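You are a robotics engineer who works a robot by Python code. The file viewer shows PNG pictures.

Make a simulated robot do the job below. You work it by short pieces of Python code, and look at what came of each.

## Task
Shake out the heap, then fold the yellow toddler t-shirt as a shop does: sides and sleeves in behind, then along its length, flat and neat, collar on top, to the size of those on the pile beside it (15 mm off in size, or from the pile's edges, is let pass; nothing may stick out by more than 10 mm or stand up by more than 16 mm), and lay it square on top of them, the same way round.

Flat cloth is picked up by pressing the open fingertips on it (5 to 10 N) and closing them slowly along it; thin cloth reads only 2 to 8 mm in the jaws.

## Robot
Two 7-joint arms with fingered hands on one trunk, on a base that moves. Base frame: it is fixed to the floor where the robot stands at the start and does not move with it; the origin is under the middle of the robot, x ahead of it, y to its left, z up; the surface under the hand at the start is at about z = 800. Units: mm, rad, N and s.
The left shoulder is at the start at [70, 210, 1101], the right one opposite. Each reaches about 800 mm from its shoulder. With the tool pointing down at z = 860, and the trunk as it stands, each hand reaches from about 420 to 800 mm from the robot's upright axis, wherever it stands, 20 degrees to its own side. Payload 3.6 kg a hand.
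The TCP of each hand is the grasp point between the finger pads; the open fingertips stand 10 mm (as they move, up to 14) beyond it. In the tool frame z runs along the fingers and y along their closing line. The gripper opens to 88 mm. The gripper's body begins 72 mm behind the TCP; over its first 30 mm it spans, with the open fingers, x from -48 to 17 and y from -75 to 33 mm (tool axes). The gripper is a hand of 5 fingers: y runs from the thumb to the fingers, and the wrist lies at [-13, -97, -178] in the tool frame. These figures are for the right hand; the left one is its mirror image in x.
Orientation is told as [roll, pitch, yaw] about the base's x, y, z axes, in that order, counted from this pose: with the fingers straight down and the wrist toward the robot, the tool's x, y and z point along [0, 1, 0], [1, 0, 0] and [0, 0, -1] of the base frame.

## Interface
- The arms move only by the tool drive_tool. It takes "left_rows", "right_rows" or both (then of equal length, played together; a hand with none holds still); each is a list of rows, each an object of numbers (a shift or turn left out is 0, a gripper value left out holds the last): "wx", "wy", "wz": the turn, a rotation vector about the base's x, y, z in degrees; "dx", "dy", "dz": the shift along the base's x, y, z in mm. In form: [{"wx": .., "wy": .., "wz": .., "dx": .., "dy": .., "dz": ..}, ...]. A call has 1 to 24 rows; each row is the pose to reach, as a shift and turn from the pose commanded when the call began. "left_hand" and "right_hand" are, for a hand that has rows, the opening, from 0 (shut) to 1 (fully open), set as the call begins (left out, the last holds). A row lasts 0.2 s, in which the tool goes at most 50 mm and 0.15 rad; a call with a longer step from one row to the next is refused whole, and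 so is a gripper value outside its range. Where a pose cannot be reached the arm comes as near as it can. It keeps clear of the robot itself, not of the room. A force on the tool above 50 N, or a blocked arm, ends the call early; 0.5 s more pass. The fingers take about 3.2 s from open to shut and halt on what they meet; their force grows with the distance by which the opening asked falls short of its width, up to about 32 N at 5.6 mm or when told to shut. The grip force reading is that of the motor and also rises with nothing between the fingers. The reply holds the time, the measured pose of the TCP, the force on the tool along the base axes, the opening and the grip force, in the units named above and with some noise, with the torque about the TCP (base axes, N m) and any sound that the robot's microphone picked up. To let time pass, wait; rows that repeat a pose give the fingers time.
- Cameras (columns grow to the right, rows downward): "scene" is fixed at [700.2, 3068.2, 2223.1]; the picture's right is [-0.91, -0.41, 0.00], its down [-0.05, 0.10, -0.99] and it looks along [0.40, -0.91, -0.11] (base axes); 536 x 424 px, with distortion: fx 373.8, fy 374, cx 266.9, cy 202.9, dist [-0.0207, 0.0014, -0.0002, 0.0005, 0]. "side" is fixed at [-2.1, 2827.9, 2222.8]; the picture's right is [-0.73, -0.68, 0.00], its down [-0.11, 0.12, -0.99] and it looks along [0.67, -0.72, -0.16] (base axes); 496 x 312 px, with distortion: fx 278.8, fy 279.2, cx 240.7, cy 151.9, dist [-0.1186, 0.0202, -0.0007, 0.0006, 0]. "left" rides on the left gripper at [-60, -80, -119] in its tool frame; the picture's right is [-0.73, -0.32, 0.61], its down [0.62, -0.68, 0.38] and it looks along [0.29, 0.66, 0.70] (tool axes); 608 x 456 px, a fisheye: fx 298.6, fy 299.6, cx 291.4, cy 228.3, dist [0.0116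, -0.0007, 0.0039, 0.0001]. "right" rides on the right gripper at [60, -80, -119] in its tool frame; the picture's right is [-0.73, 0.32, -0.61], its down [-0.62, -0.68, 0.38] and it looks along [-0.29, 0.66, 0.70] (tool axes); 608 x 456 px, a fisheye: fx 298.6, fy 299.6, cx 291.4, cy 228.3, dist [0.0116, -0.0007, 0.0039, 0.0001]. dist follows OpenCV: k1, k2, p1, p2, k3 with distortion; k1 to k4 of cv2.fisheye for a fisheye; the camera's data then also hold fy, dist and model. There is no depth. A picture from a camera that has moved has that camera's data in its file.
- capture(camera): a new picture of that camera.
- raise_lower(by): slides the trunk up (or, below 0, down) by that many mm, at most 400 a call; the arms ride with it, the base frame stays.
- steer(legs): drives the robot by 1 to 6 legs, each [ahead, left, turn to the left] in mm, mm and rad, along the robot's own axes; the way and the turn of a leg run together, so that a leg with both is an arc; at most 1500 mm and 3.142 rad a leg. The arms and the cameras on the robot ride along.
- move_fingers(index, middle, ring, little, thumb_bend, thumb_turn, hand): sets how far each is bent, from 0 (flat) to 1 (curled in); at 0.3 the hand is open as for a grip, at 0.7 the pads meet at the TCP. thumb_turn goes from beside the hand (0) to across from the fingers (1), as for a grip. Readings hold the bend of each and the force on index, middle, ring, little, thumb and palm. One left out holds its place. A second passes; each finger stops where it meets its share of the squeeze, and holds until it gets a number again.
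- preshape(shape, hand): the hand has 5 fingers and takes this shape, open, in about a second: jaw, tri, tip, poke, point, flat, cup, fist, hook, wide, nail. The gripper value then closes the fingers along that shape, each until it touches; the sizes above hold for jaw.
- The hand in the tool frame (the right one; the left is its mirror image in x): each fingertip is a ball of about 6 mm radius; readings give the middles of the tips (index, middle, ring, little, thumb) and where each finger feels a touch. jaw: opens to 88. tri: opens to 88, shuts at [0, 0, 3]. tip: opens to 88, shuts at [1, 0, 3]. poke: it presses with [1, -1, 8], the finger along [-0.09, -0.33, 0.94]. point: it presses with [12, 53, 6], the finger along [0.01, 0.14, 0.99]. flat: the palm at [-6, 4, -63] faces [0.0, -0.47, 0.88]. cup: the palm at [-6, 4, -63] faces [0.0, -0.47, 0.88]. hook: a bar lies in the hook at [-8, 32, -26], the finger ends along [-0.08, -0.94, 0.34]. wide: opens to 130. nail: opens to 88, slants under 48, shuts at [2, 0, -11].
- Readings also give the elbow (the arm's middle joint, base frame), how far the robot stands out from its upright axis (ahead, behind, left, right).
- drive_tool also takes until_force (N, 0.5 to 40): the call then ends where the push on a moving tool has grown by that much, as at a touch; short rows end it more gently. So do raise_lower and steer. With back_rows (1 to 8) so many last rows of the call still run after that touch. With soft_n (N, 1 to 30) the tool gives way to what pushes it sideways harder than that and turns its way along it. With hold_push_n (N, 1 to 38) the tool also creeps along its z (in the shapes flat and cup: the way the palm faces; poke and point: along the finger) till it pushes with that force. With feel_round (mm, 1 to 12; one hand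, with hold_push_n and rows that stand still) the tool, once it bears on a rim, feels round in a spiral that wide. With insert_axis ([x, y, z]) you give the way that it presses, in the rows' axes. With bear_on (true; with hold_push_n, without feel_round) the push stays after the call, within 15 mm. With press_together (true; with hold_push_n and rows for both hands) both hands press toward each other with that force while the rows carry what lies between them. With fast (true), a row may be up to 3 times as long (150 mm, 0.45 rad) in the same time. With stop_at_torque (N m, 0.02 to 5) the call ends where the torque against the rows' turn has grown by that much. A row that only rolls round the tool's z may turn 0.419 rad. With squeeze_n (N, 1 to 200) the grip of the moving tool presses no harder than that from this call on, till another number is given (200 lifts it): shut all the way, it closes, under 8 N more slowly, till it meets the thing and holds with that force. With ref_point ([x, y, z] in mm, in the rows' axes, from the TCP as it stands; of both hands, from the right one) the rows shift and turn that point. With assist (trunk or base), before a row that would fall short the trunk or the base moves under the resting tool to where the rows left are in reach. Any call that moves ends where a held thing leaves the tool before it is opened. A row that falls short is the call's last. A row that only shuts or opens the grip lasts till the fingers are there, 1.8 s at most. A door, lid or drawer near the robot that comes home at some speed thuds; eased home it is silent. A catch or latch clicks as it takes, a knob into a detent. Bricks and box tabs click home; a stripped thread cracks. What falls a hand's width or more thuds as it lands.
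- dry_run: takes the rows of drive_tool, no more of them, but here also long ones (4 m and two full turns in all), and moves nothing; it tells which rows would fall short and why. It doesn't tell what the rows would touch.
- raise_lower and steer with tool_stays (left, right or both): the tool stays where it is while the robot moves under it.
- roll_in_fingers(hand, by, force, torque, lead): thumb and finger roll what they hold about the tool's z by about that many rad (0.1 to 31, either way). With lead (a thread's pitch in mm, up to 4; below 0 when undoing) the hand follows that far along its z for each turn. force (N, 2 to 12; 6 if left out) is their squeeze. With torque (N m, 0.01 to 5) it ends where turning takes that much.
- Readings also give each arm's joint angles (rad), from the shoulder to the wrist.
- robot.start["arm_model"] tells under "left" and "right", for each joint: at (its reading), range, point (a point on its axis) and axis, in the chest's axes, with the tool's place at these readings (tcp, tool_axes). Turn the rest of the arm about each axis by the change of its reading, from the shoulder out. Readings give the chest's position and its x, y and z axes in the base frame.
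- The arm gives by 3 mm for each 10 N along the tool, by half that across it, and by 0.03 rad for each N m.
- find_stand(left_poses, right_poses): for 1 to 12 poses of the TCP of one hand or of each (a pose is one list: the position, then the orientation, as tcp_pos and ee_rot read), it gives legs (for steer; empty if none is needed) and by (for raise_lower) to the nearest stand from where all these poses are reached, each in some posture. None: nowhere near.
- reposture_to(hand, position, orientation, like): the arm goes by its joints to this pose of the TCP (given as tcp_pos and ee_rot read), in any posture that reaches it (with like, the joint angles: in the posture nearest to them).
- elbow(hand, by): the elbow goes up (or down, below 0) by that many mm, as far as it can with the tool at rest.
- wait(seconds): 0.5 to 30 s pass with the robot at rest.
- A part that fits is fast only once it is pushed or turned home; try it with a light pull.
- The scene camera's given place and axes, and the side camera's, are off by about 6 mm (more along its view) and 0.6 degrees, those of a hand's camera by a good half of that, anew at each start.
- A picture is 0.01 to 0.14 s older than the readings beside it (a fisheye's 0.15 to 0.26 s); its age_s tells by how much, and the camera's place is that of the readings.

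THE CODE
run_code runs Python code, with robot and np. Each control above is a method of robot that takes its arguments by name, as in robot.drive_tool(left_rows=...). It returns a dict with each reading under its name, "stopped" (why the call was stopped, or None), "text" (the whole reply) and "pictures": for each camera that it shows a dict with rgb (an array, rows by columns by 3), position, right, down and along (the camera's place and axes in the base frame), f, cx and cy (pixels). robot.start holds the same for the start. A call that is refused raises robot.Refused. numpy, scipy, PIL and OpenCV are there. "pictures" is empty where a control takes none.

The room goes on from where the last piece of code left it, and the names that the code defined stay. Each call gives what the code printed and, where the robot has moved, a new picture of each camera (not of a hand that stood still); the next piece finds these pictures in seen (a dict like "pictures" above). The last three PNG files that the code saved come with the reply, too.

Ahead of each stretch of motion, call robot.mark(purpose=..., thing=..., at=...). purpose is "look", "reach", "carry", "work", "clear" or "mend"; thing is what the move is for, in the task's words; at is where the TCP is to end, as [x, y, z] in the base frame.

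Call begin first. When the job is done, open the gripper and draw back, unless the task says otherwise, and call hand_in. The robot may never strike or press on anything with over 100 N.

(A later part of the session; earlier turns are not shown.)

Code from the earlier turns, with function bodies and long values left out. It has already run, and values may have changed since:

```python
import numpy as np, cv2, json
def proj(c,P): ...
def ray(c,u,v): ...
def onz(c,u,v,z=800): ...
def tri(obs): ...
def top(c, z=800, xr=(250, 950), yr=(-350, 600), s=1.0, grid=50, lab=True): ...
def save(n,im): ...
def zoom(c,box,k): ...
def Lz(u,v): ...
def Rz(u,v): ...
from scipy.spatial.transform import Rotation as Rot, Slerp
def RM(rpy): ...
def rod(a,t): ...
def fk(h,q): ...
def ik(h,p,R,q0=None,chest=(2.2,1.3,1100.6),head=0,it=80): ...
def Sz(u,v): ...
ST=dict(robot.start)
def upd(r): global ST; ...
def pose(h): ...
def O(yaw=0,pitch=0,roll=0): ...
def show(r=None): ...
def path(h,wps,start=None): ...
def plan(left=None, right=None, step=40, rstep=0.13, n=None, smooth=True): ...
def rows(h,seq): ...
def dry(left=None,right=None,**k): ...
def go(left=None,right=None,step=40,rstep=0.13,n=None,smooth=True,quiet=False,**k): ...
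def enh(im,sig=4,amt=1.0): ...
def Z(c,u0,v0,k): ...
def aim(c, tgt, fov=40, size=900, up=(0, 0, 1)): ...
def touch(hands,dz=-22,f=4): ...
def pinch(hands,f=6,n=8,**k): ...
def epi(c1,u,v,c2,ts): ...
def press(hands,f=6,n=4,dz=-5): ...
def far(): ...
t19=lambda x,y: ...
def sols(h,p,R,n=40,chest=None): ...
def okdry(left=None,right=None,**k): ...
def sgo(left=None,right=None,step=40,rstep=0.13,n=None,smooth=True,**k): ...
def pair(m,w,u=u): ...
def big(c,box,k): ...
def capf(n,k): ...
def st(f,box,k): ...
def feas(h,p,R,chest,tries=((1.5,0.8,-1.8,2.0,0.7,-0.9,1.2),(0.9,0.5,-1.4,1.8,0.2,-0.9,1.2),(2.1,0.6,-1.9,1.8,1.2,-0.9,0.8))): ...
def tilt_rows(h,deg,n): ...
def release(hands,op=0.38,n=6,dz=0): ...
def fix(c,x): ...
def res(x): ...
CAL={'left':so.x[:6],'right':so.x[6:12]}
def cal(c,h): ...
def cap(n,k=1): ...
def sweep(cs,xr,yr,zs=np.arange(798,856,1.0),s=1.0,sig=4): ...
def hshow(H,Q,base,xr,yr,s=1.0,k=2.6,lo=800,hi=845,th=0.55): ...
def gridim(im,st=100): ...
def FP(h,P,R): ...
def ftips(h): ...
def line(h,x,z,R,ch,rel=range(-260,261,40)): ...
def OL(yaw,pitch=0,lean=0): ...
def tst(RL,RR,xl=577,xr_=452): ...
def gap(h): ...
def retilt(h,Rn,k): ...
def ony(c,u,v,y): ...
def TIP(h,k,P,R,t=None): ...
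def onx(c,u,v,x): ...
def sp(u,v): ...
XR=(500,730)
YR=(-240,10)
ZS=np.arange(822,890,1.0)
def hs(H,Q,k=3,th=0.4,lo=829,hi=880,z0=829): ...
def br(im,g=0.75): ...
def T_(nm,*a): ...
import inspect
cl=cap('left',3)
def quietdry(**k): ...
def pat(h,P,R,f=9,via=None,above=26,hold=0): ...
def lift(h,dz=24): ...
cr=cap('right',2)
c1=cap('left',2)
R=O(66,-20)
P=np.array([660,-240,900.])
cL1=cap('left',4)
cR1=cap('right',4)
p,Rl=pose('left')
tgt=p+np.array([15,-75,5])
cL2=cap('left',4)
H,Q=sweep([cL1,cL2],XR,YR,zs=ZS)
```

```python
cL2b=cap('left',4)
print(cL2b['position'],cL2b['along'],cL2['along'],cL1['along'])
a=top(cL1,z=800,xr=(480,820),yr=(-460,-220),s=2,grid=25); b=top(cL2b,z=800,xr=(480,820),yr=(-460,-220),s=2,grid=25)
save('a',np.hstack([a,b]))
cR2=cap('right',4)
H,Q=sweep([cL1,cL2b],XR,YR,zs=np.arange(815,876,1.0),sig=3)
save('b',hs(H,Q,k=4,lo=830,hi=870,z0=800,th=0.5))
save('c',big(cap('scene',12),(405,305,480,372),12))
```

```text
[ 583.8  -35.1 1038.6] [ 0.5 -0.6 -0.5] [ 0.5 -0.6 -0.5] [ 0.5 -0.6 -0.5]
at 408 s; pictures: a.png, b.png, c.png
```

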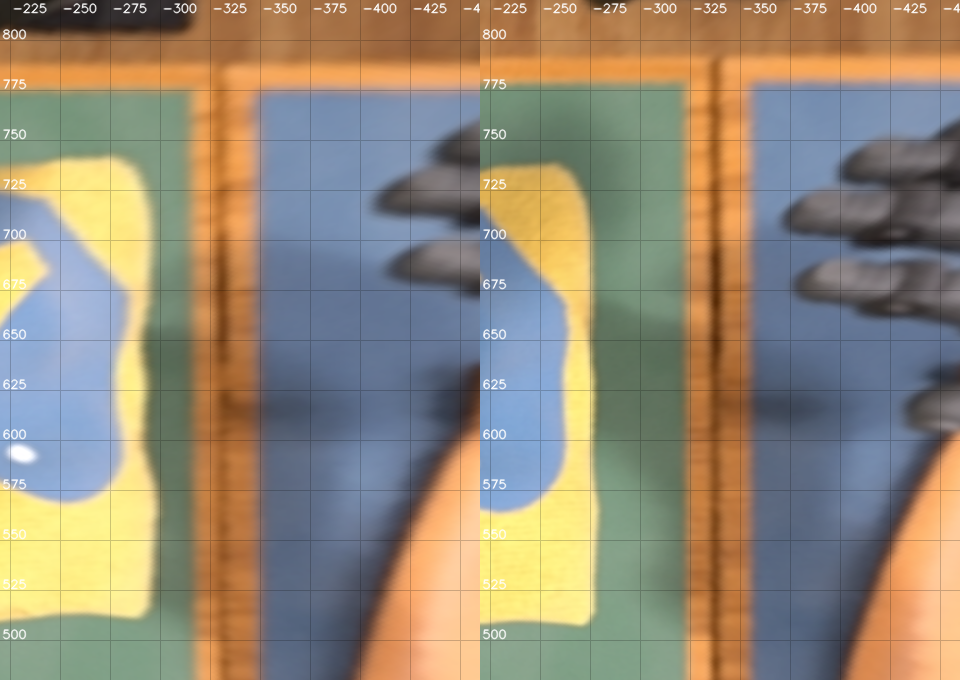

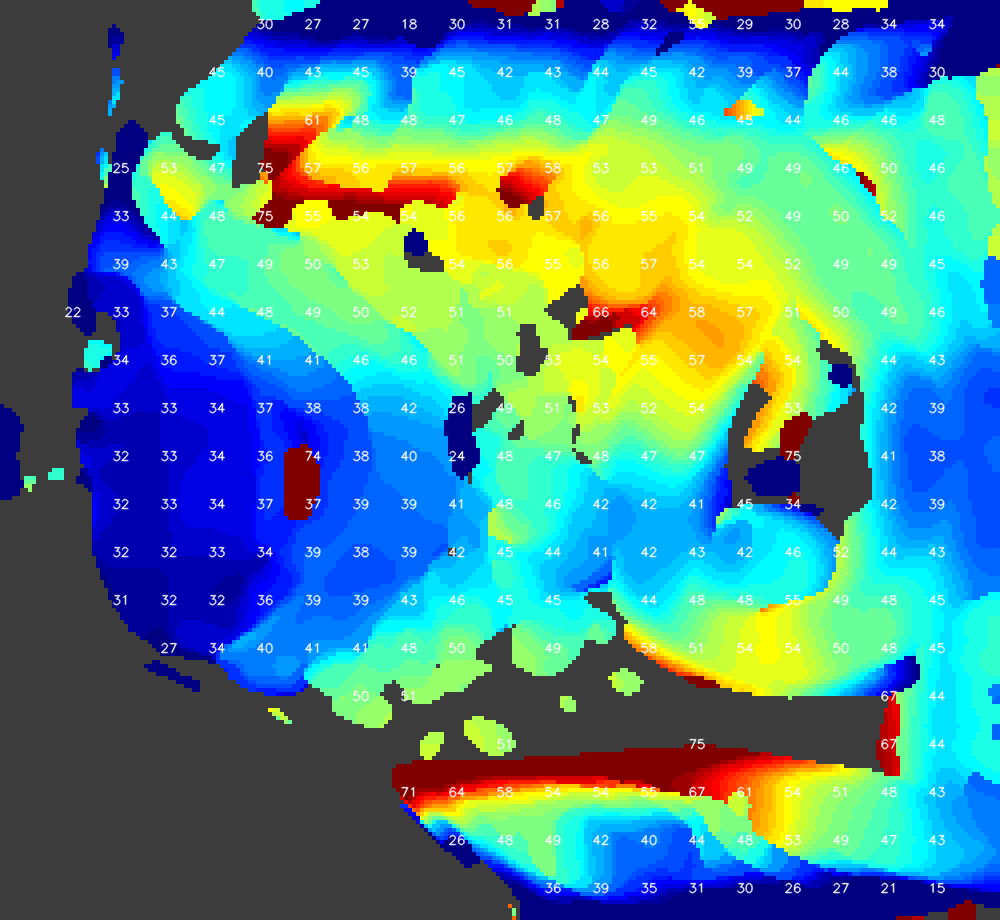

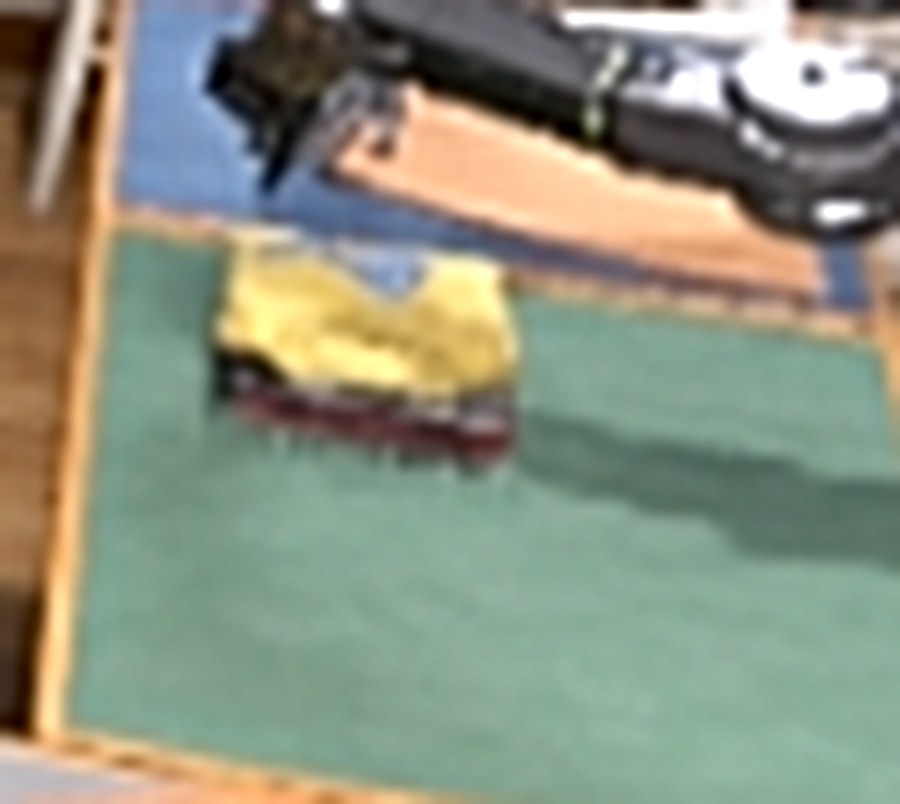

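```python
print(CAL)
np.set_printoptions(precision=4,suppress=True)
for n,c in [('c1',c1),('L1',cL1),('L2',cL2),('L2b',cL2b),('cl',cl)]:
    print(n,c['position'],c['along'],c['right'],c.get('age_s'))
show()
print(np.abs(cR1['rgb'].astype(float)-cR2['rgb']).mean(), cR1['position'],cR2['position'])
np.set_printoptions(precision=1,suppress=True)
a=top(cl,z=800,xr=(480,820),yr=(-460,-220),s=2,grid=25); b=top(cR2,z=800,xr=(480,820),yr=(-460,-220),s=2,grid=25)
save('a',np.hstack([a,b]))
```

```text
{'left': array([ 0.4,  1.9,  0.3, -2.1, -2.1, -2.4]), 'right': array([-2.4, -1.2, -5.5, -0.7, -0.7, -7.3])}
c1 [ 568.578    40.7122 1033.1879] [ 0.5404 -0.6495 -0.5348] [-0.6371  0.0993 -0.7645] 0.257
L1 [ 569.0778   40.0127 1033.0881] [ 0.5401 -0.6493 -0.5353] [-0.6373  0.0997 -0.7641] 0.25
L2 [ 583.7768  -35.0873 1038.5875] [ 0.5391 -0.6493 -0.5363] [-0.6383  0.1003 -0.7632] 0.242
L2b [ 583.7768  -35.0873 1038.5875] [ 0.5391 -0.6493 -0.5363] [-0.6383  0.1003 -0.7632] 0.242
cl [ 568.978    40.5121 1033.0879] [ 0.5402 -0.6496 -0.5349] [-0.6373  0.0995 -0.7643] 0.249
t 407.7 stopped None base [1.7, -111.6, -0.002] chest z 1131.4
  left [678.9, -115.5, 945.0] [ 10.   -7.9 -79.3] F [0.0, -0.2, 0.0] w 31.8 g 0.0 [0.1, 0.0, 0.0, 0.0, 0.1, 0.1] q [1.473, 0.213, -1.415, 0.799, 1.934, -0.965, -1.018]
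  right [620.2, -307.2, 854.9] [  0.4 -19.4  66.1] F [-0.5, 1.8, -0.2] w 0.0 g 0.1 [0.0, 0.0, 0.0, 0.0, 0.0, 0.0] q [0.993, 0.733, -0.986, 1.15, 1.984, -0.984, -1.143]
  >> ["left joints allow a turn about the tool's z of: [0.175, -0.524]"]
12.594455745998768 [ 514.8851 -390.7344  942.2807] [ 514.7857 -390.631   942.5884]
at 408 s; pictures: a.png
```

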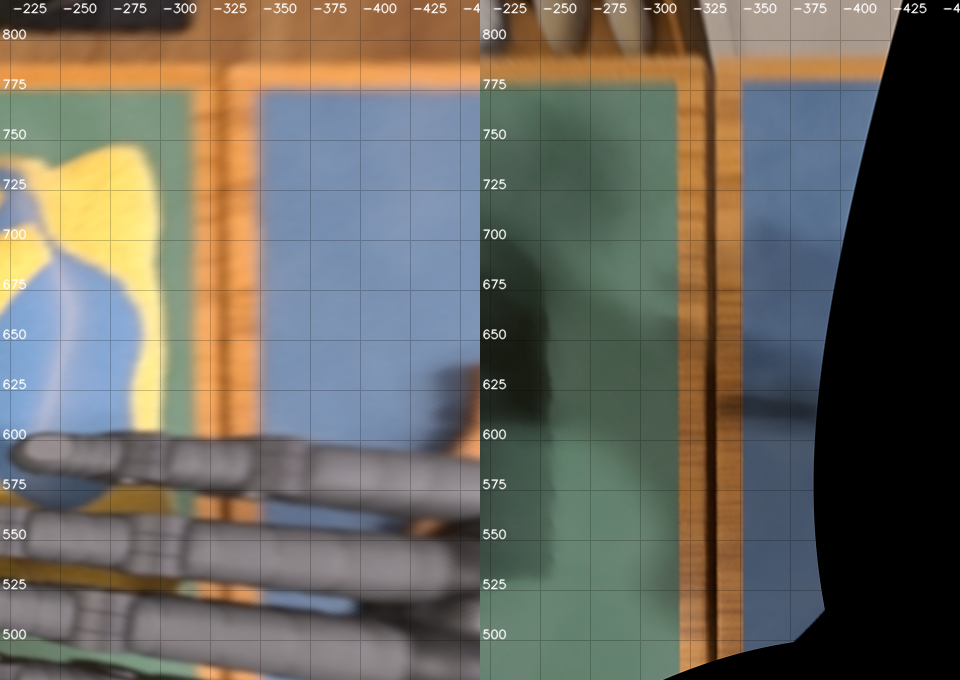

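```python
from scipy.optimize import least_squares
def rotc(c,w):
    c=dict(c); M=Rot.from_rotvec(np.radians(w)).as_matrix()
    for k in('right','down','along'): c[k]=M@c[k]
    return c
def edgepts(c):
    out=[]
    t=top(c,z=800,xr=(400,820),yr=(-345,60),s=2,grid=0).astype(float); g=cv2.GaussianBlur(np.log(t[...,0]+5)-np.log(t[...,1]+5),(0,0),1); ok=t.sum(2)>20
    def sub(v):
        lo,hi=np.median(v[:5]),np.median(v[-5:]); 
        if hi-lo<0.4: return None
        return np.sum(1-np.clip((v-lo)/(hi-lo),0,1))-0.5
    for x in range(430,770,15):
        r=int((820-x)*2); q0=int((60+305)*2); v=g[r-4:r+5,q0:q0+48].mean(0)
        if not ok[r-4:r+5,q0:q0+48].all(): continue
        s=sub(v)
        if s is not None: out.append(('y',x,60-(q0+s)/2))
    for y in range(-300,40,15):
        q=int((60-y)*2); r0=int((820-765)*2); v=g[r0-42:r0+1,q-4:q+5].mean(1)[::-1]
        if not ok[r0-42:r0+1,q-4:q+5].all(): continue
        s=sub(v)
        if s is not None: out.append(('x',820-(r0-s)/2,y))
    return out
for n,c in [('L1',cL1),('L2',cL2b),('R',cR2)]:
    e=edgepts(c); print(n,[(k,round(a,1),round(b,1)) for k,a,b in e][::2])
```

```text
L1 [('y', 430, np.float64(-317.3)), ('y', 460, np.float64(-317.3)), ('y', 490, np.float64(-317.1)), ('y', 520, np.float64(-317.0)), ('y', 550, np.float64(-316.9)), ('y', 580, np.float64(-316.4)), ('y', 610, np.float64(-316.0)), ('y', 640, np.float64(-315.9)), ('y', 670, np.float64(-316.3)), ('y', 700, np.float64(-315.9)), ('y', 730, np.float64(-315.6)), ('y', 760, np.float64(-316.0)), ('x', np.float64(774.9), -285), ('x', np.float64(774.5), -255), ('x', np.float64(774.4), -225), ('x', np.float64(774.9), -195), ('x', np.float64(775.4), -165), ('x', np.float64(774.8), -135), ('x', np.float64(774.4), -75), ('x', np.float64(775.1), -45), ('x',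 np.float64(774.8), -15), ('x', np.float64(774.6), 15)]
L2 [('y', 430, np.float64(-322.5)), ('y', 460, np.float64(-322.3)), ('y', 490, np.float64(-322.2)), ('y', 520, np.float64(-321.9)), ('y', 550, np.float64(-322.3)), ('y', 580, np.float64(-322.1)), ('y', 610, np.float64(-322.4)), ('y', 640, np.float64(-321.7)), ('y', 670, np.float64(-321.9)), ('y', 700, np.float64(-321.9)), ('y', 730, np.float64(-321.9)), ('y', 760, np.float64(-321.9)), ('x', np.float64(778.3), -285), ('x', np.float64(778.3), -255), ('x', np.float64(778.1), -225), ('x', np.float64(778.5), -195), ('x', np.float64(778.1), -165), ('x', np.float64(778.0), -135), ('x', np.float64(777.8), -105), ('x', np.float64(777.6), -75), ('x', np.float64(777.9), -45)]
R [('y', 490, np.float64(-319.3)), ('y', 520, np.float64(-319.0)), ('y', 550, np.float64(-319.2)), ('y', 580, np.float64(-318.9)), ('y', 610, np.float64(-318.9)), ('y', 640, np.float64(-318.6)), ('y', 670, np.float64(-318.7)), ('y', 700, np.float64(-318.4)), ('y', 730, np.float64(-318.4)), ('y', 760, np.float64(-318.2)), ('x', np.float64(778.4), -285), ('x', np.float64(777.8), -255), ('x', np.float64(777.9), -225), ('x', np.float64(777.3), -195), ('x', np.float64(777.6), -165), ('x', np.float64(777.0), -135)]
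at 408 s; pictures: none, as the robot has not moved
```

```python
def adj(c,v):
    c=rotc(c,v[:3]); c['position']=c['position']+v[3:]; return c
def refit(c,Y0=-318.8,X0=777.3):
    e=edgepts(c); D=[(k,np.array([a,b,800.])-c['position']) for k,a,b in e]
    def f(v):
        M=Rot.from_rotvec(np.radians(v[:3])).as_matrix(); p=c['position']+v[3:]; o=[]
        for k,d in D:
            d=M@d; q=p+d*(800-p[2])/d[2]
            o.append((q[1]-(Y0+0.004*(q[0]-610)))/0.5 if k=='y' else (q[0]-X0+0.004*(q[1]+200))/0.5)
        return np.r_[o,v[:3]/0.15,v[3:]/1.0]
    s=least_squares(f,np.zeros(6)); print(np.round(s.x,2).tolist(),round(float(np.std(s.fun[:-6])*0.5),2)); return adj(c,s.x)
A=refit(cL1);B=refit(cL2b)
H,Q=sweep([A,B],XR,YR,zs=np.arange(820,880,1.0),sig=3.5)
save('b',hs(H,Q,k=4,lo=835,hi=875,z0=800,th=0.5))
save('a',np.hstack([top(A,z=850,xr=(500,720),yr=(-240,10),s=2.5,grid=25),top(B,z=850,xr=(500,720),yr=(-240,10),s=2.5,grid=25)]))
save('c',enh(aim(cR2,(610,-130,850),50)['rgb'],4,1.0))
```

```text
[-0.12, -0.13, 0.1, 0.41, -0.03, 0.38] 0.23
[0.1, 0.0, 0.11, -0.08, 0.87, -1.12] 0.19
at 408 s; pictures: b.png, a.png, c.png
```

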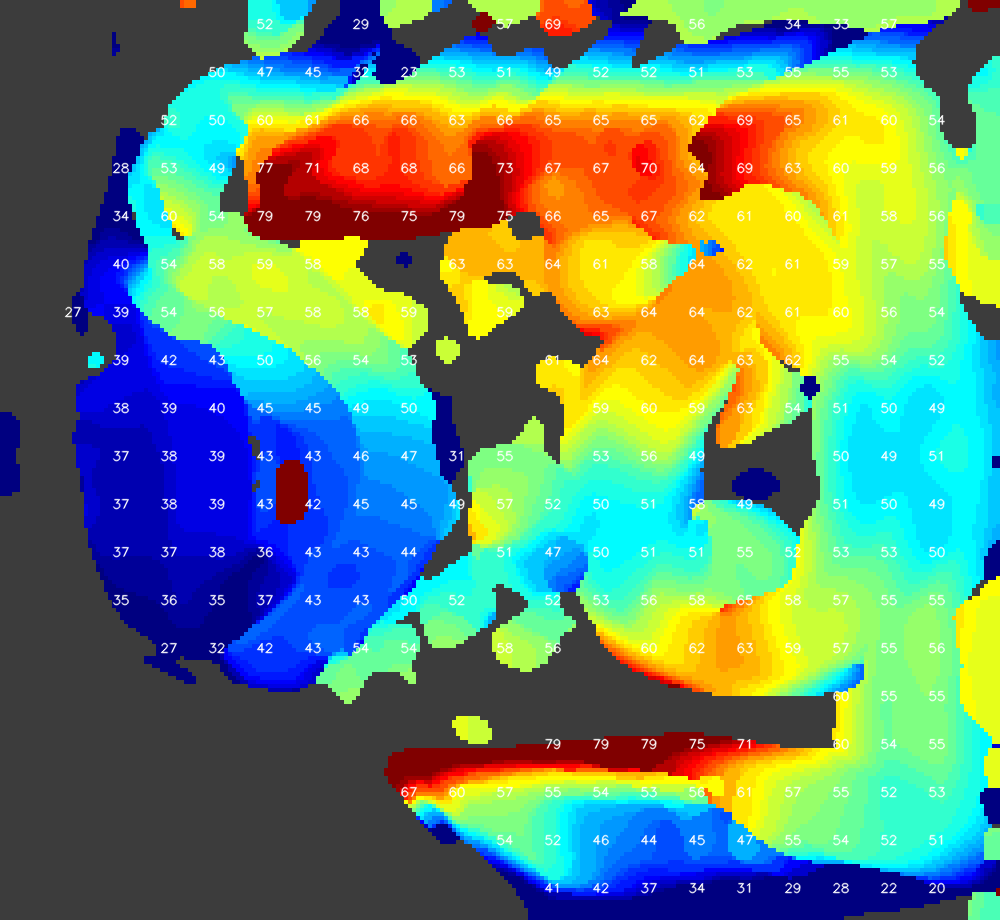

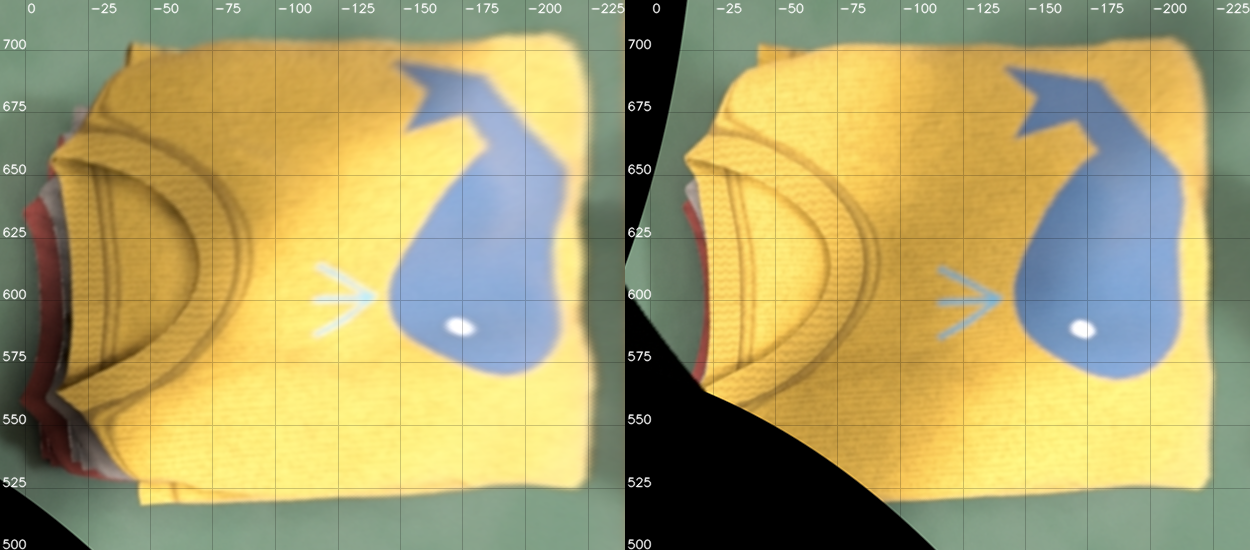

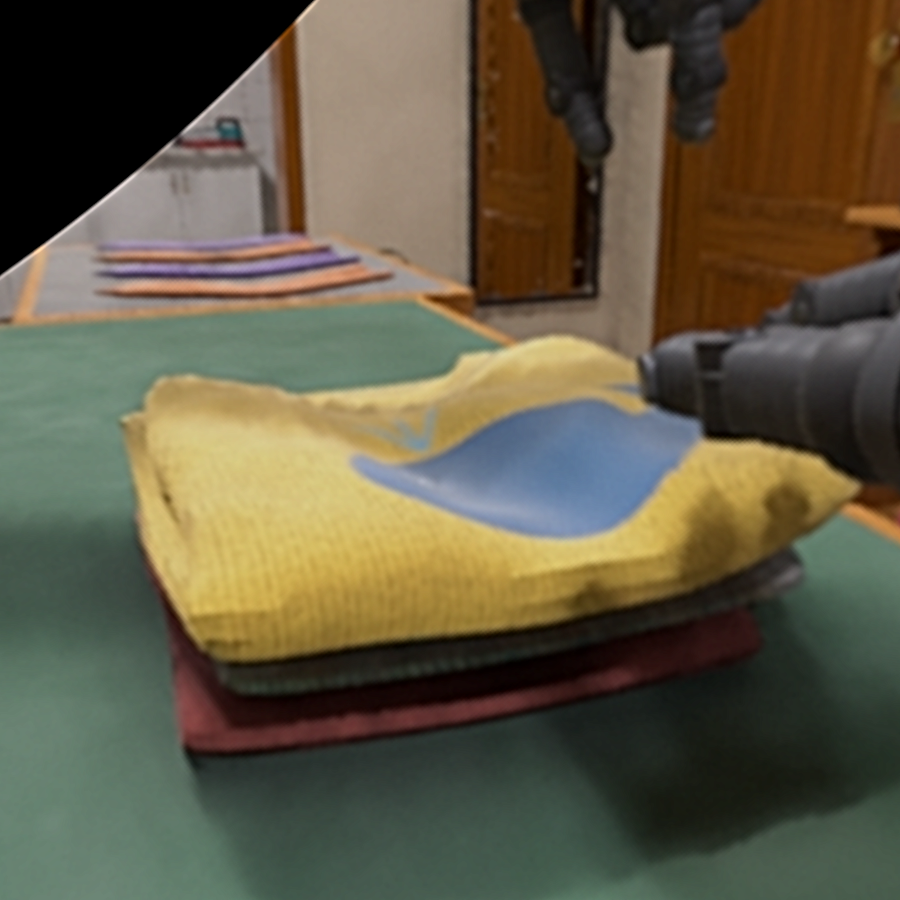

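```python
upd(robot.wait(seconds=0.5))
cL3=cap('left',5); cR3=cap('right',5)
for n,c in [('L3',cL3),('R3',cR3)]:
    e=edgepts(c); print(n,np.mean([b for k,a,b in e if k=='y']).round(1),np.mean([a for k,a,b in e if k=='x']).round(1))
A=refit(cL1);B=refit(cL3)
H,Q=sweep([A,B],XR,YR,zs=np.arange(820,880,1.0),sig=3.5)
save('b',hs(H,Q,k=4,lo=835,hi=875,z0=800,th=0.5))
vR=aim(cR3,(610,-160,845),50); save('c',gridim(enh(vR['rgb'],4,1.0)) if False else enh(vR['rgb'],4,1.0))
save('a',top(B,z=852,xr=(490,730),yr=(-250,10),s=3.5,grid=25))
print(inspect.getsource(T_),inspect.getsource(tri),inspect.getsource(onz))
```

```text
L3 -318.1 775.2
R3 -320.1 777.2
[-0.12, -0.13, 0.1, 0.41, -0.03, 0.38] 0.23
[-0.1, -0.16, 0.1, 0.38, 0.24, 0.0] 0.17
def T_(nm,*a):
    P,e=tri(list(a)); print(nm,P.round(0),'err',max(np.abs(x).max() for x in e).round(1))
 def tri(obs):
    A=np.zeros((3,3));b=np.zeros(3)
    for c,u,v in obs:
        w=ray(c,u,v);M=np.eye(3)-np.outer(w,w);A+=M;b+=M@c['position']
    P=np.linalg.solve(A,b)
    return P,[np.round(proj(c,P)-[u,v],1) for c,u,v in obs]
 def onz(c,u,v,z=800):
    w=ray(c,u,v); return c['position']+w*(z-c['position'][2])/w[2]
at 408 s; pictures: scene, side, b.png, c.png, a.png
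```

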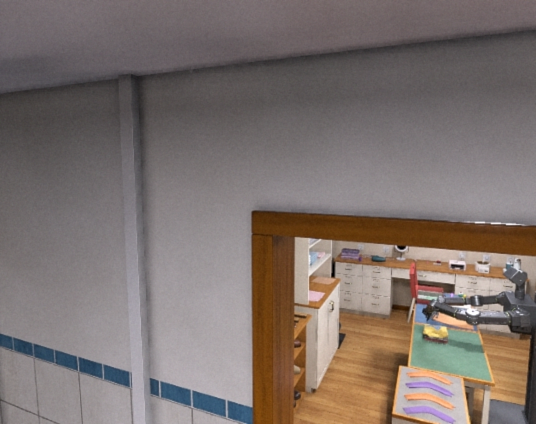

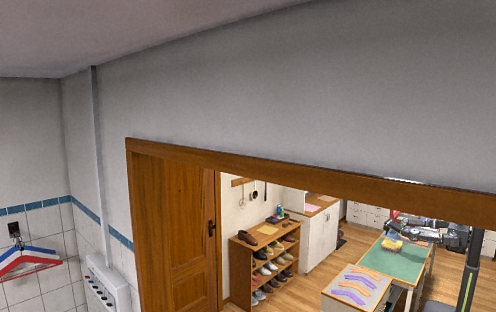

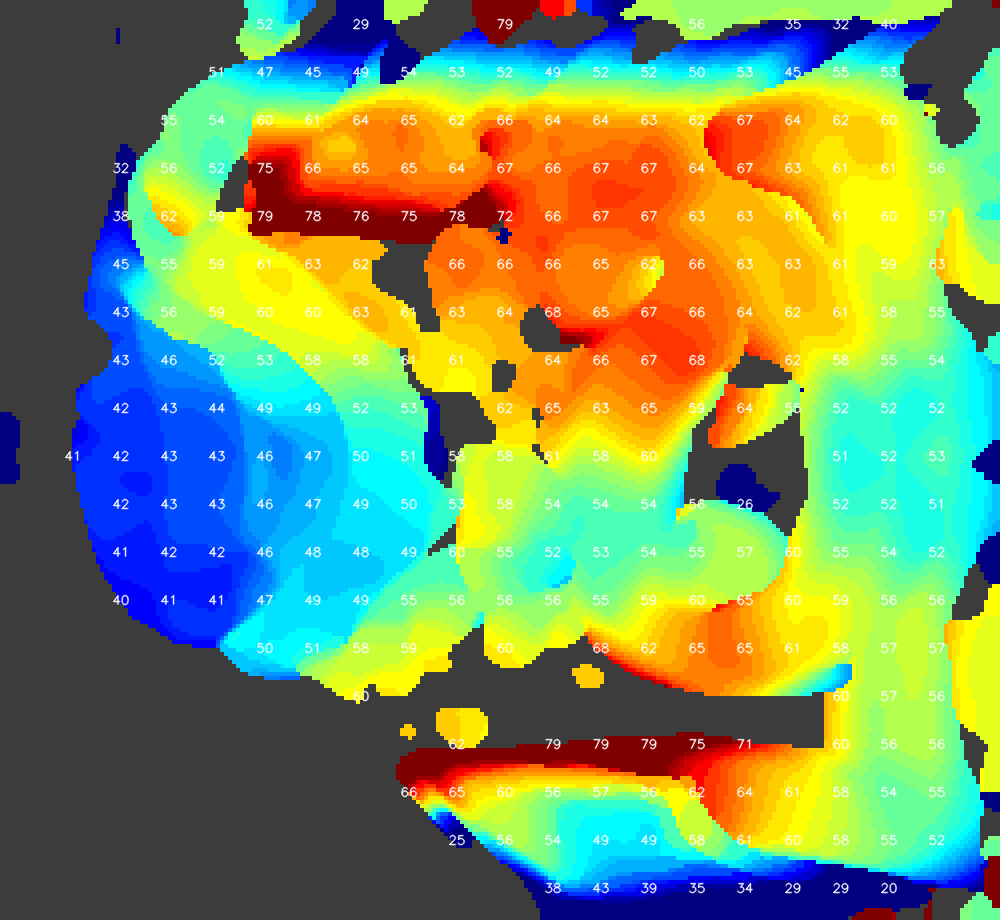

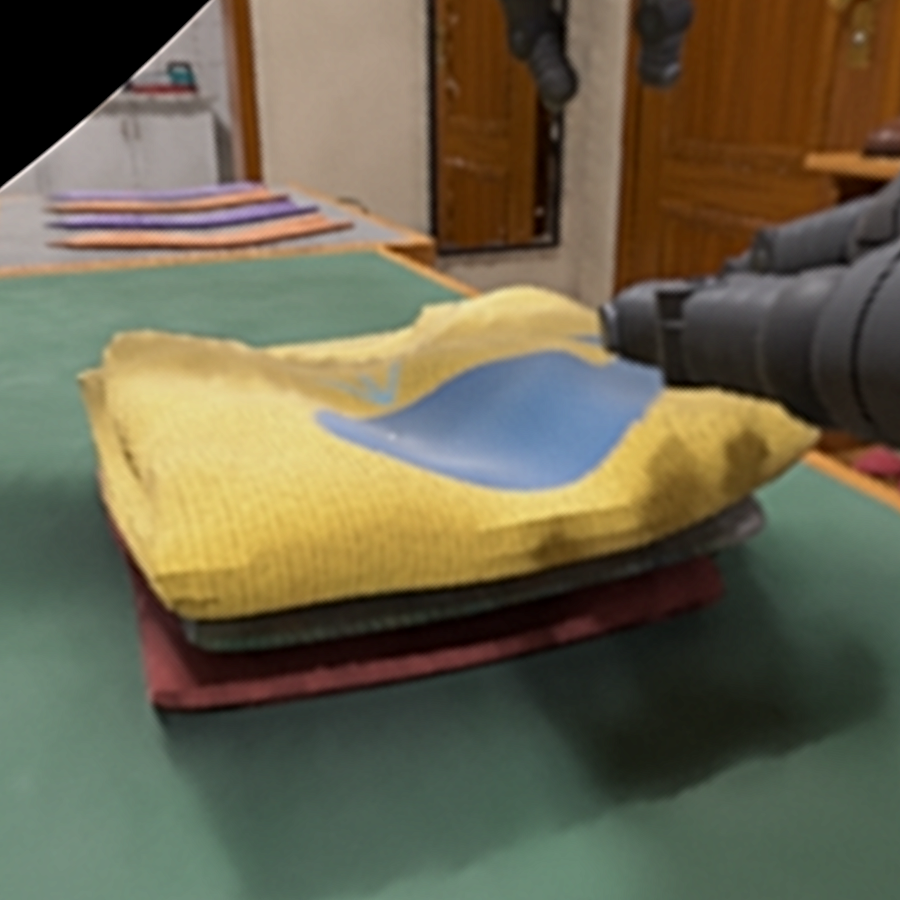

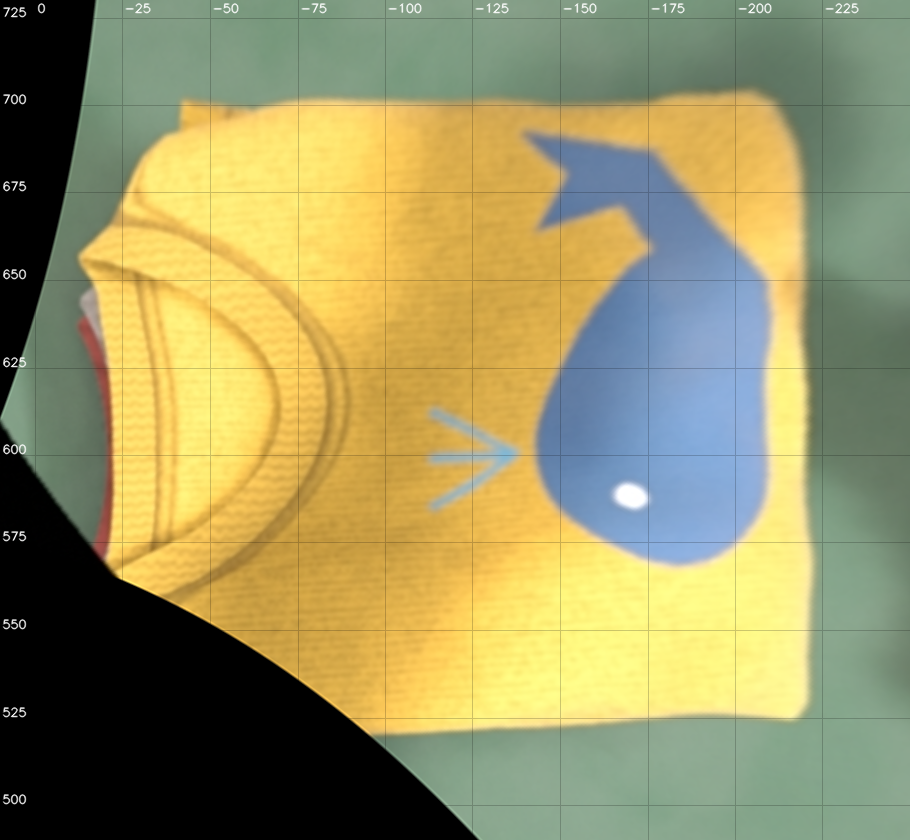

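```python
G=globals()
cams=[(k,v) for k,v in G.items() if isinstance(v,dict) and 'rgb' in v and 'position' in v and v['rgb'].shape[:2]==(456,608)]
print(len(cams))
good=[]
for k,c in cams:
    try: t=top(c,z=838,xr=(530,690),yr=(-205,-15),s=0.25,grid=0).astype(float)
    except Exception as e: continue
    m=t.mean(2); sat=(t.max(2)-t.min(2))/(t.max(2)+1)
    wh=((sat<0.2)&(m>120)).mean()
    if wh>0.5: good.append(k); print(k,c['position'].round(0),round(wh,2))
```

```text
129
L0 [ 303.  363. 1212.] 0.78
R0 [ 464.    0. 1137.] 0.77
L2 [ 334.  282. 1069.] 0.52
L3 [ 335.  283. 1069.] 0.54
L4 [ 338.  265. 1029.] 0.62
R5 [280.  58. 984.] 0.55
R11 [280.  58. 985.] 0.54
L12 [ 306.  256. 1127.] 0.98
R12 [280.  58. 985.] 0.54
L13 [ 350.  266. 1225.] 1.0
R13 [280.  58. 985.] 0.54
L19 [ 542.  300. 1074.] 0.57
R19 [ 330.  253. 1071.] 0.75
L26 [ 333.   21. 1364.] 0.97
L27 [ 353.   84. 1170.] 0.53
R30 [ 390.  174. 1140.] 0.71
L31 [324. 147. 929.] 0.75
L32 [321. 149. 928.] 0.81
L33 [321. 157. 972.] 0.96
L34 [ 296.  380. 1287.] 1.0
L35 [ 295.  380. 1287.] 1.0
L36 [ 307.  169. 1042.] 1.0
L37 [305.  92. 964.] 0.97
R38 [ 448.  148. 1139.] 0.82
L38 [ 404.  373. 1118.] 0.52
R46 [ 527.  168. 1050.] 0.66
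R59 [ 506.  138. 1094.] 0.77
cR [ 502.  141. 1097.] 0.79
R60 [ 365.  -44. 1047.] 0.64
L60 [ 464.  186. 1012.] 0.93
L61 [471. 185. 942.] 0.5
L62 [426. 191. 954.] 0.84
R62 [ 366.  -45. 1047.] 0.64
cl1 [482. 434. 995.] 0.98
cl2 [494. 496. 955.] 0.91
c1l [511. 314. 948.] 0.89
at 408 s; pictures: none, as the robot has not moved
```

```python
ims=[]
for k in ['R0','R59','R46','L26','R60','L60']:
    t=top(G[k],z=836,xr=(495,725),yr=(-235,20),s=2,grid=25); cv2.putText(t,k,(200,250),0,0.8,(255,0,0),2); ims.append(t)
save('a',np.vstack([np.hstack(ims[:3]),np.hstack(ims[3:])]))
```

```text
at 408 s; pictures: a.png
```

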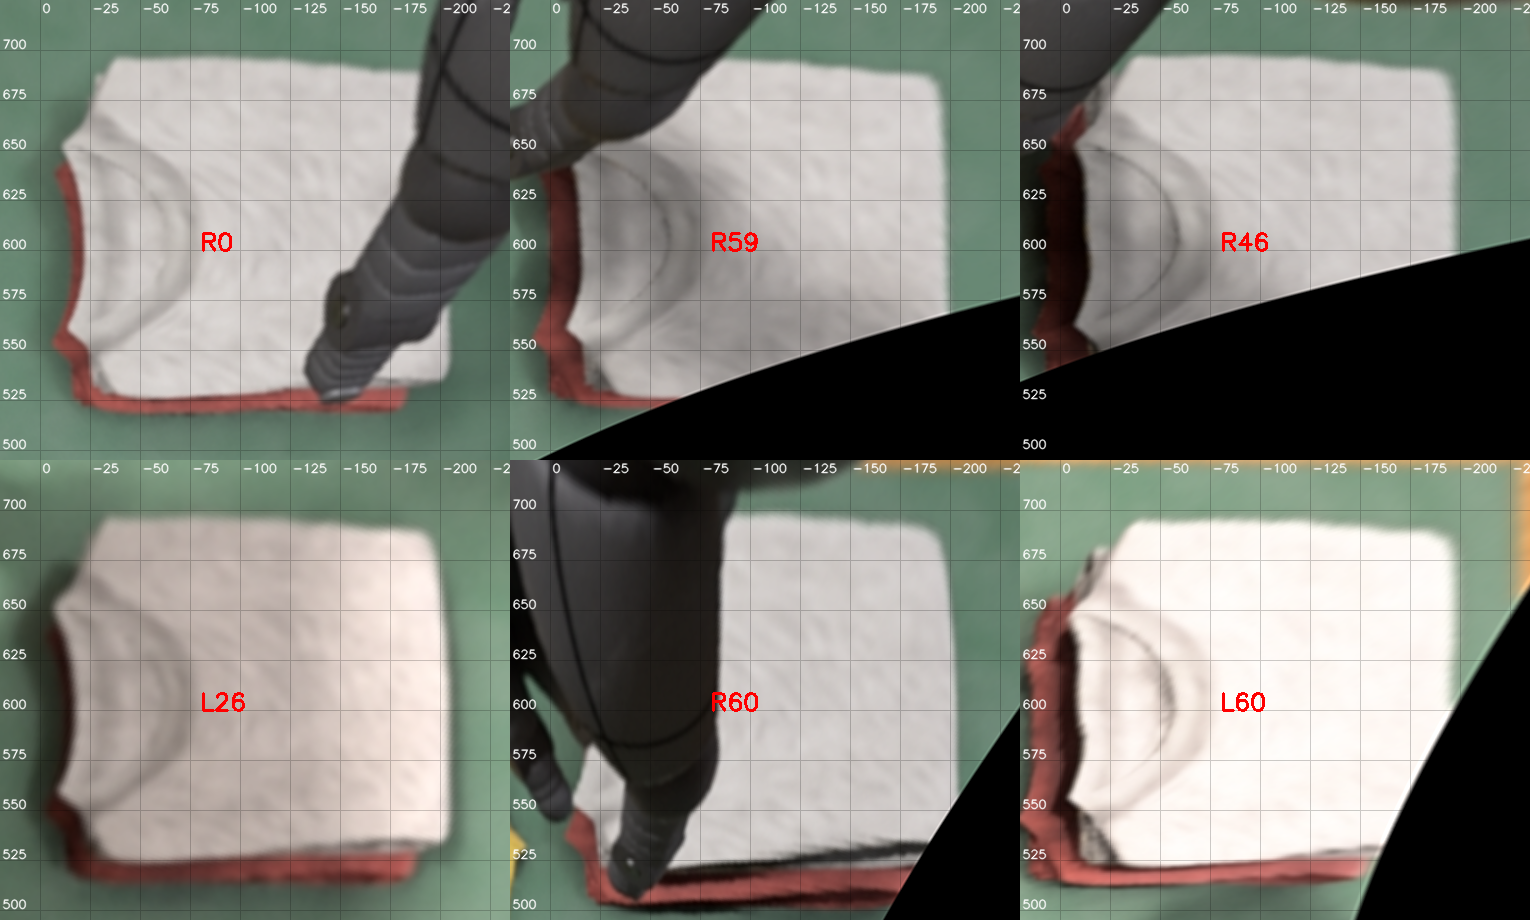

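```python
print(ftips('left'), ST['left_fingertips'], ST['left_bend'])
for yaw,pit,lean in [(-80,0,5),(-80,0,10),(-78,-6,10),(-85,0,10),(-70,0,10),(-80,0,15),(-90,0,15)]:
    Rl=OL(yaw,pit,lean)
    pz=TIP('left',4,(714,-50,842),Rl)
    print((yaw,pit,lean),quietdry(left=[pz]),(pz[0]+np.array(ST['left_fingertips'])@Rl.T).round(0)[[0,4]].tolist())
for yaw,pit,lean in [(90,0,0),(85,0,0),(80,0,0),(90,0,-5),(90,-6,0),(0,0,0),(10,0,0)]:
    print((yaw,pit,lean),quietdry(right=[((np.array([505,-75,900.])),OL(yaw,pit,lean)),((np.array([505,-75,843.])),OL(yaw,pit,lean))]))
```

```text
[[ 683. -138.  944.]
 [ 678. -107.  985.]
 [ 690. -101.  993.]
 [ 697.  -97. 1000.]
 [ 675.  -93.  940.]] [[-0.7, 22.4, 3.9], [7.2, -3.0, -40.1], [21.5, -5.5, -46.3], [30.4, -7.2, -52.1], [0.2, -23.1, 1.2]] [0.55, 0.93, 0.95, 0.96, 0.55, 1.0]
(-80, 0, 5) False [[721.0, -95.0, 840.0], [714.0, -50.0, 842.0]]
(-80, 0, 10) False [[721.0, -95.0, 841.0], [714.0, -50.0, 842.0]]
(-78, -6, 10) False [[722.0, -95.0, 846.0], [714.0, -50.0, 842.0]]
(-85, 0, 10) False [[717.0, -95.0, 840.0], [714.0, -50.0, 842.0]]
(-70, 0, 10) False [[729.0, -93.0, 842.0], [714.0, -50.0, 842.0]]
(-80, 0, 15) False [[721.0, -95.0, 841.0], [714.0, -50.0, 842.0]]
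(-90, 0, 15) False [[714.0, -96.0, 839.0], [714.0, -50.0, 842.0]]
(90, 0, 0) True
(85, 0, 0) True
(80, 0, 0) True
(90, 0, -5) True
(90, -6, 0) True
(0, 0, 0) True
(10, 0, 0) True
at 408 s; pictures: scene, side
```

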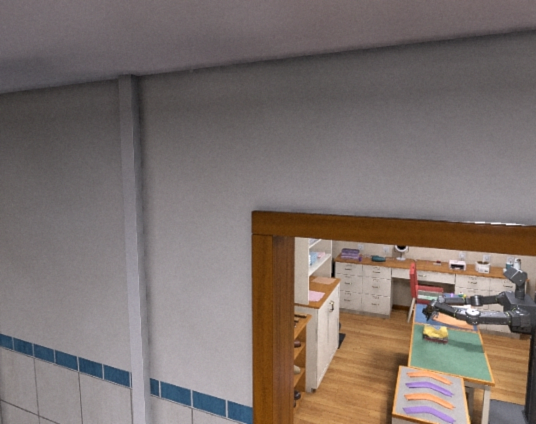

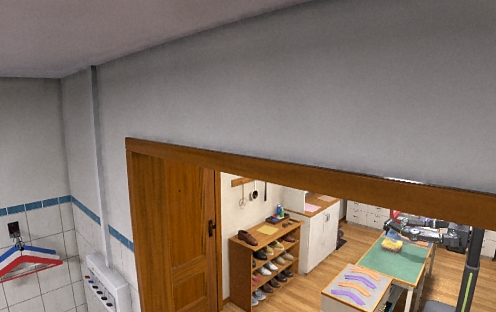

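```python
RLk=O(0,-2); RRk=O(0,-10)
def RK(h,P,R): # pose from middle fingertip centre, open-jaw fingers
    t=np.array([9,50,3.]) if h=='left' else np.array([-9,50,3.])
    return (np.array(P,float)-R@t,R)
print(quietdry(left=[RK('left',(722,-64,900),RLk),RK('left',(718,-64,838),RLk),RK('left',(700,-64,838),RLk)]))
print(quietdry(right=[RK('right',(520,-230,930),O(30,-15)),RK('right',(500,-66,900),RRk),RK('right',(502,-66,838),RRk),RK('right',(520,-66,838),RRk)]))
print(quietdry(left=[RK('left',(740,-90,960),O(-40,-4)),RK('left',(722,-64,900),RLk),RK('left',(718,-64,838),RLk),RK('left',(700,-64,838),RLk)],
 right=[RK('right',(520,-230,930),O(30,-15)),RK('right',(500,-66,900),RRk),RK('right',(502,-66,838),RRk),RK('right',(520,-66,838),RRk)]))
print(ST['right_bend'],ST['right_fingertips'],ST['left_elbow'],ST['right_elbow'])
```

```text
True
True
True
[0.0, 0.0, 0.0, 0.02, 0.7, 0.0] [[10.1, 81.0, -21.0], [-9.1, 89.9, -17.6], [-28.2, 82.5, -19.4], [-46.8, 62.2, -28.2], [34.0, 47.3, -38.9]] [375.0, 135.0, 1106.0] [283.0, -510.0, 1012.0]
at 408 s; pictures: scene, side
```

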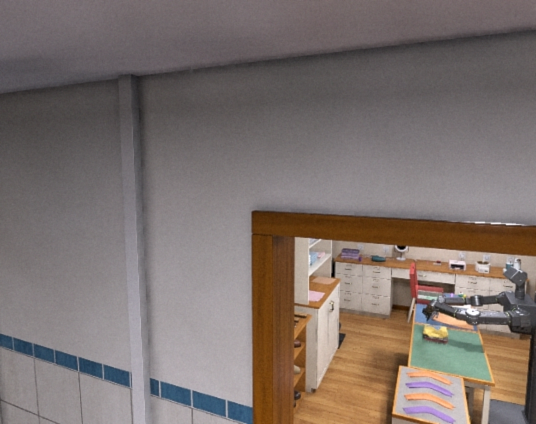

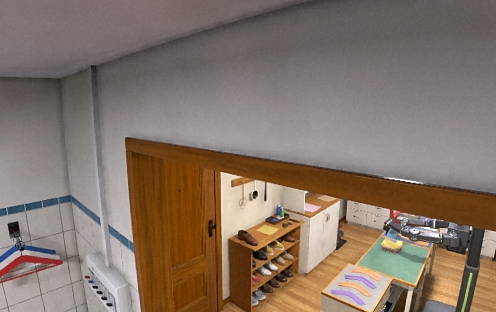

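```python
def KAR(tilt=5,yaw=0):
    f=np.array([0,0.883,0.469]); n=np.array([0,-0.469,0.883]); x=np.array([1.,0,0])
    M=np.outer([1,0,0],f)+np.outer([0,1,0],n)+np.outer([0,0,1],x)
    return rod(np.array([0,0,1.]),np.radians(yaw))@rod(np.array([0,1.,0]),np.radians(tilt))@M
RING=np.array([-28.2,82.5,-19.4])
def KP(P,R): return (np.array(P,float)-R@RING,R)
for tilt in (0,5,10,15):
    Rk=KAR(tilt)
    w=[KP((690,-270,905),Rk),KP((690,-240,856),Rk),KP((690,-214,856),Rk)]
    print(tilt,quietdry(right=w),'wrist',(w[-1][0]+Rk@np.array([-13,-97,-178.])).round(0),'cam',(w[-1][0]+Rk@np.array([60,-80,-119.])).round(0))
pl=plan(None,w); s=pl['right']
print(robot.dry_run(right_rows=rows('right',s[:24]))['text'][:600])
```

```text
0 True wrist [ 457. -270.  871.] cam [ 500. -226.  944.]
5 True wrist [ 459. -270.  891.] cam [ 508. -226.  960.]
10 True wrist [ 463. -270.  911.] cam [ 518. -226.  976.]
15 True wrist [ 469. -270.  931.] cam [ 529. -226.  990.]
every row is in reach
right fingertips at the last pose, as now bent (base frame): [[698.0, -215.0, 893.0], [702.0, -215.0, 873.0], [690.0, -214.0, 856.0], [664.0, -212.0, 845.0], [668.0, -215.0, 927.0]]
at 408 s; pictures: scene, side
```

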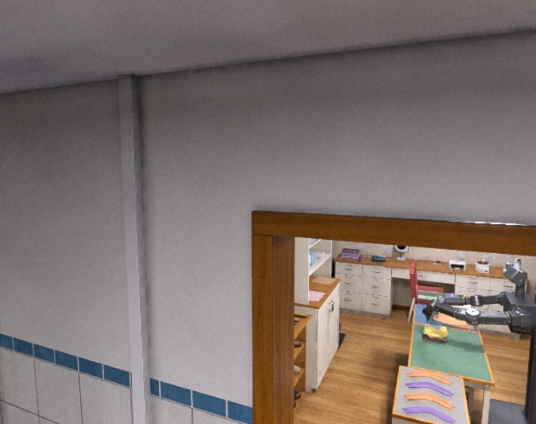

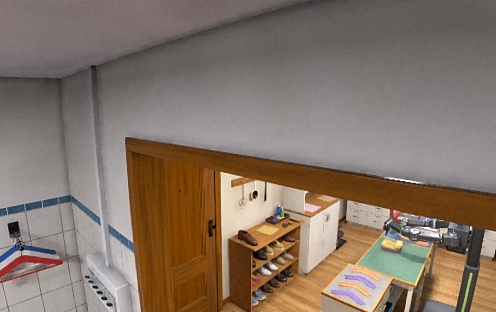

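```python
Rk=KAR(3)
w=[KP((685,-268,890),Rk),KP((688,-238,856),Rk)]
pl=plan(None,w)
ft=np.array(ST['right_fingertips']+[[-13,-97,-178],[-45,0,-65]])
for p_,R_ in pl['right']:
    q=p_+ft@R_.T; print(q[:5,1].max().round(),q[:5,2].min().round(),q[5].round(),q[6].round())
robot.mark(purpose='reach',thing='yellow toddler t-shirt',at=w[-1][0].round().tolist())
sgo(right=w)
print(ftips('right'),ST['right_elbow'])
cB0=cap('left',3); save('a',top(cB0,z=852,xr=(440,740),yr=(-300,10),s=3,grid=25))
```

```text
-245.0 912.0 [ 570. -459.  991.] [ 654. -353.  922.]
-251.0 920.0 [ 566. -465.  990.] [ 653. -358.  926.]
-257.0 926.0 [ 560. -469.  988.] [ 652. -363.  928.]
-262.0 929.0 [ 554. -471.  983.] [ 650. -365.  929.]
-267.0 931.0 [ 547. -470.  978.] [ 647. -367.  928.]
-272.0 930.0 [ 540. -467.  972.] [ 644. -366.  925.]
-276.0 928.0 [ 531. -462.  965.] [ 640. -364.  922.]
-280.0 925.0 [ 523. -455.  958.] [ 635. -360.  918.]
-282.0 920.0 [ 513. -445.  951.] [ 630. -354.  913.]
-284.0 914.0 [ 504. -433.  944.] [ 625. -347.  907.]
-285.0 908.0 [ 495. -419.  937.] [ 619. -338.  902.]
-284.0 901.0 [ 485. -402.  931.] [ 613. -327.  896.]
-282.0 893.0 [ 476. -384.  926.] [ 607. -314.  891.]
-279.0 886.0 [ 468. -364.  922.] [ 601. -300.  886.]
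-274.0 878.0 [ 459. -342.  919.] [ 595. -284.  881.]
-263.0 871.0 [ 453. -321.  916.] [ 590. -267.  877.]
-236.0 839.0 [ 456. -294.  883.] [ 593. -240.  844.]
t 412.2 stopped None base [1.7, -111.6, -0.004] chest z 1131.3
  left [678.8, -115.3, 944.9] [ 10.1  -7.9 -79.3] F [-0.4, -0.1, -0.3] w 31.8 g 0.0 [0.1, 0.0, 0.0, 0.0, 0.0, 0.1] q [1.471, 0.215, -1.415, 0.799, 1.932, -0.963, -1.018]
  right [625.7, -182.2, 887.3] [ 88.3   2.6 -27.8] F [0.2, 7.7, 0.3] w 0.0 g 0.1 [0.0, 0.0, 0.1, 0.0, 0.1, 0.0] q [0.555, 0.592, -0.909, 1.607, 2.443, 0.3, -0.059]
  >> ["right joints allow a turn about the tool's z of: [0.349, -0.175]"]
[[ 688. -238.  894.]
 [ 696. -240.  875.]
 [ 688. -238.  856.]
 [ 665. -236.  839.]
 [ 651. -238.  920.]] [225.0, -475.0, 914.0]
at 412 s; pictures: scene, right, side, a.png
```

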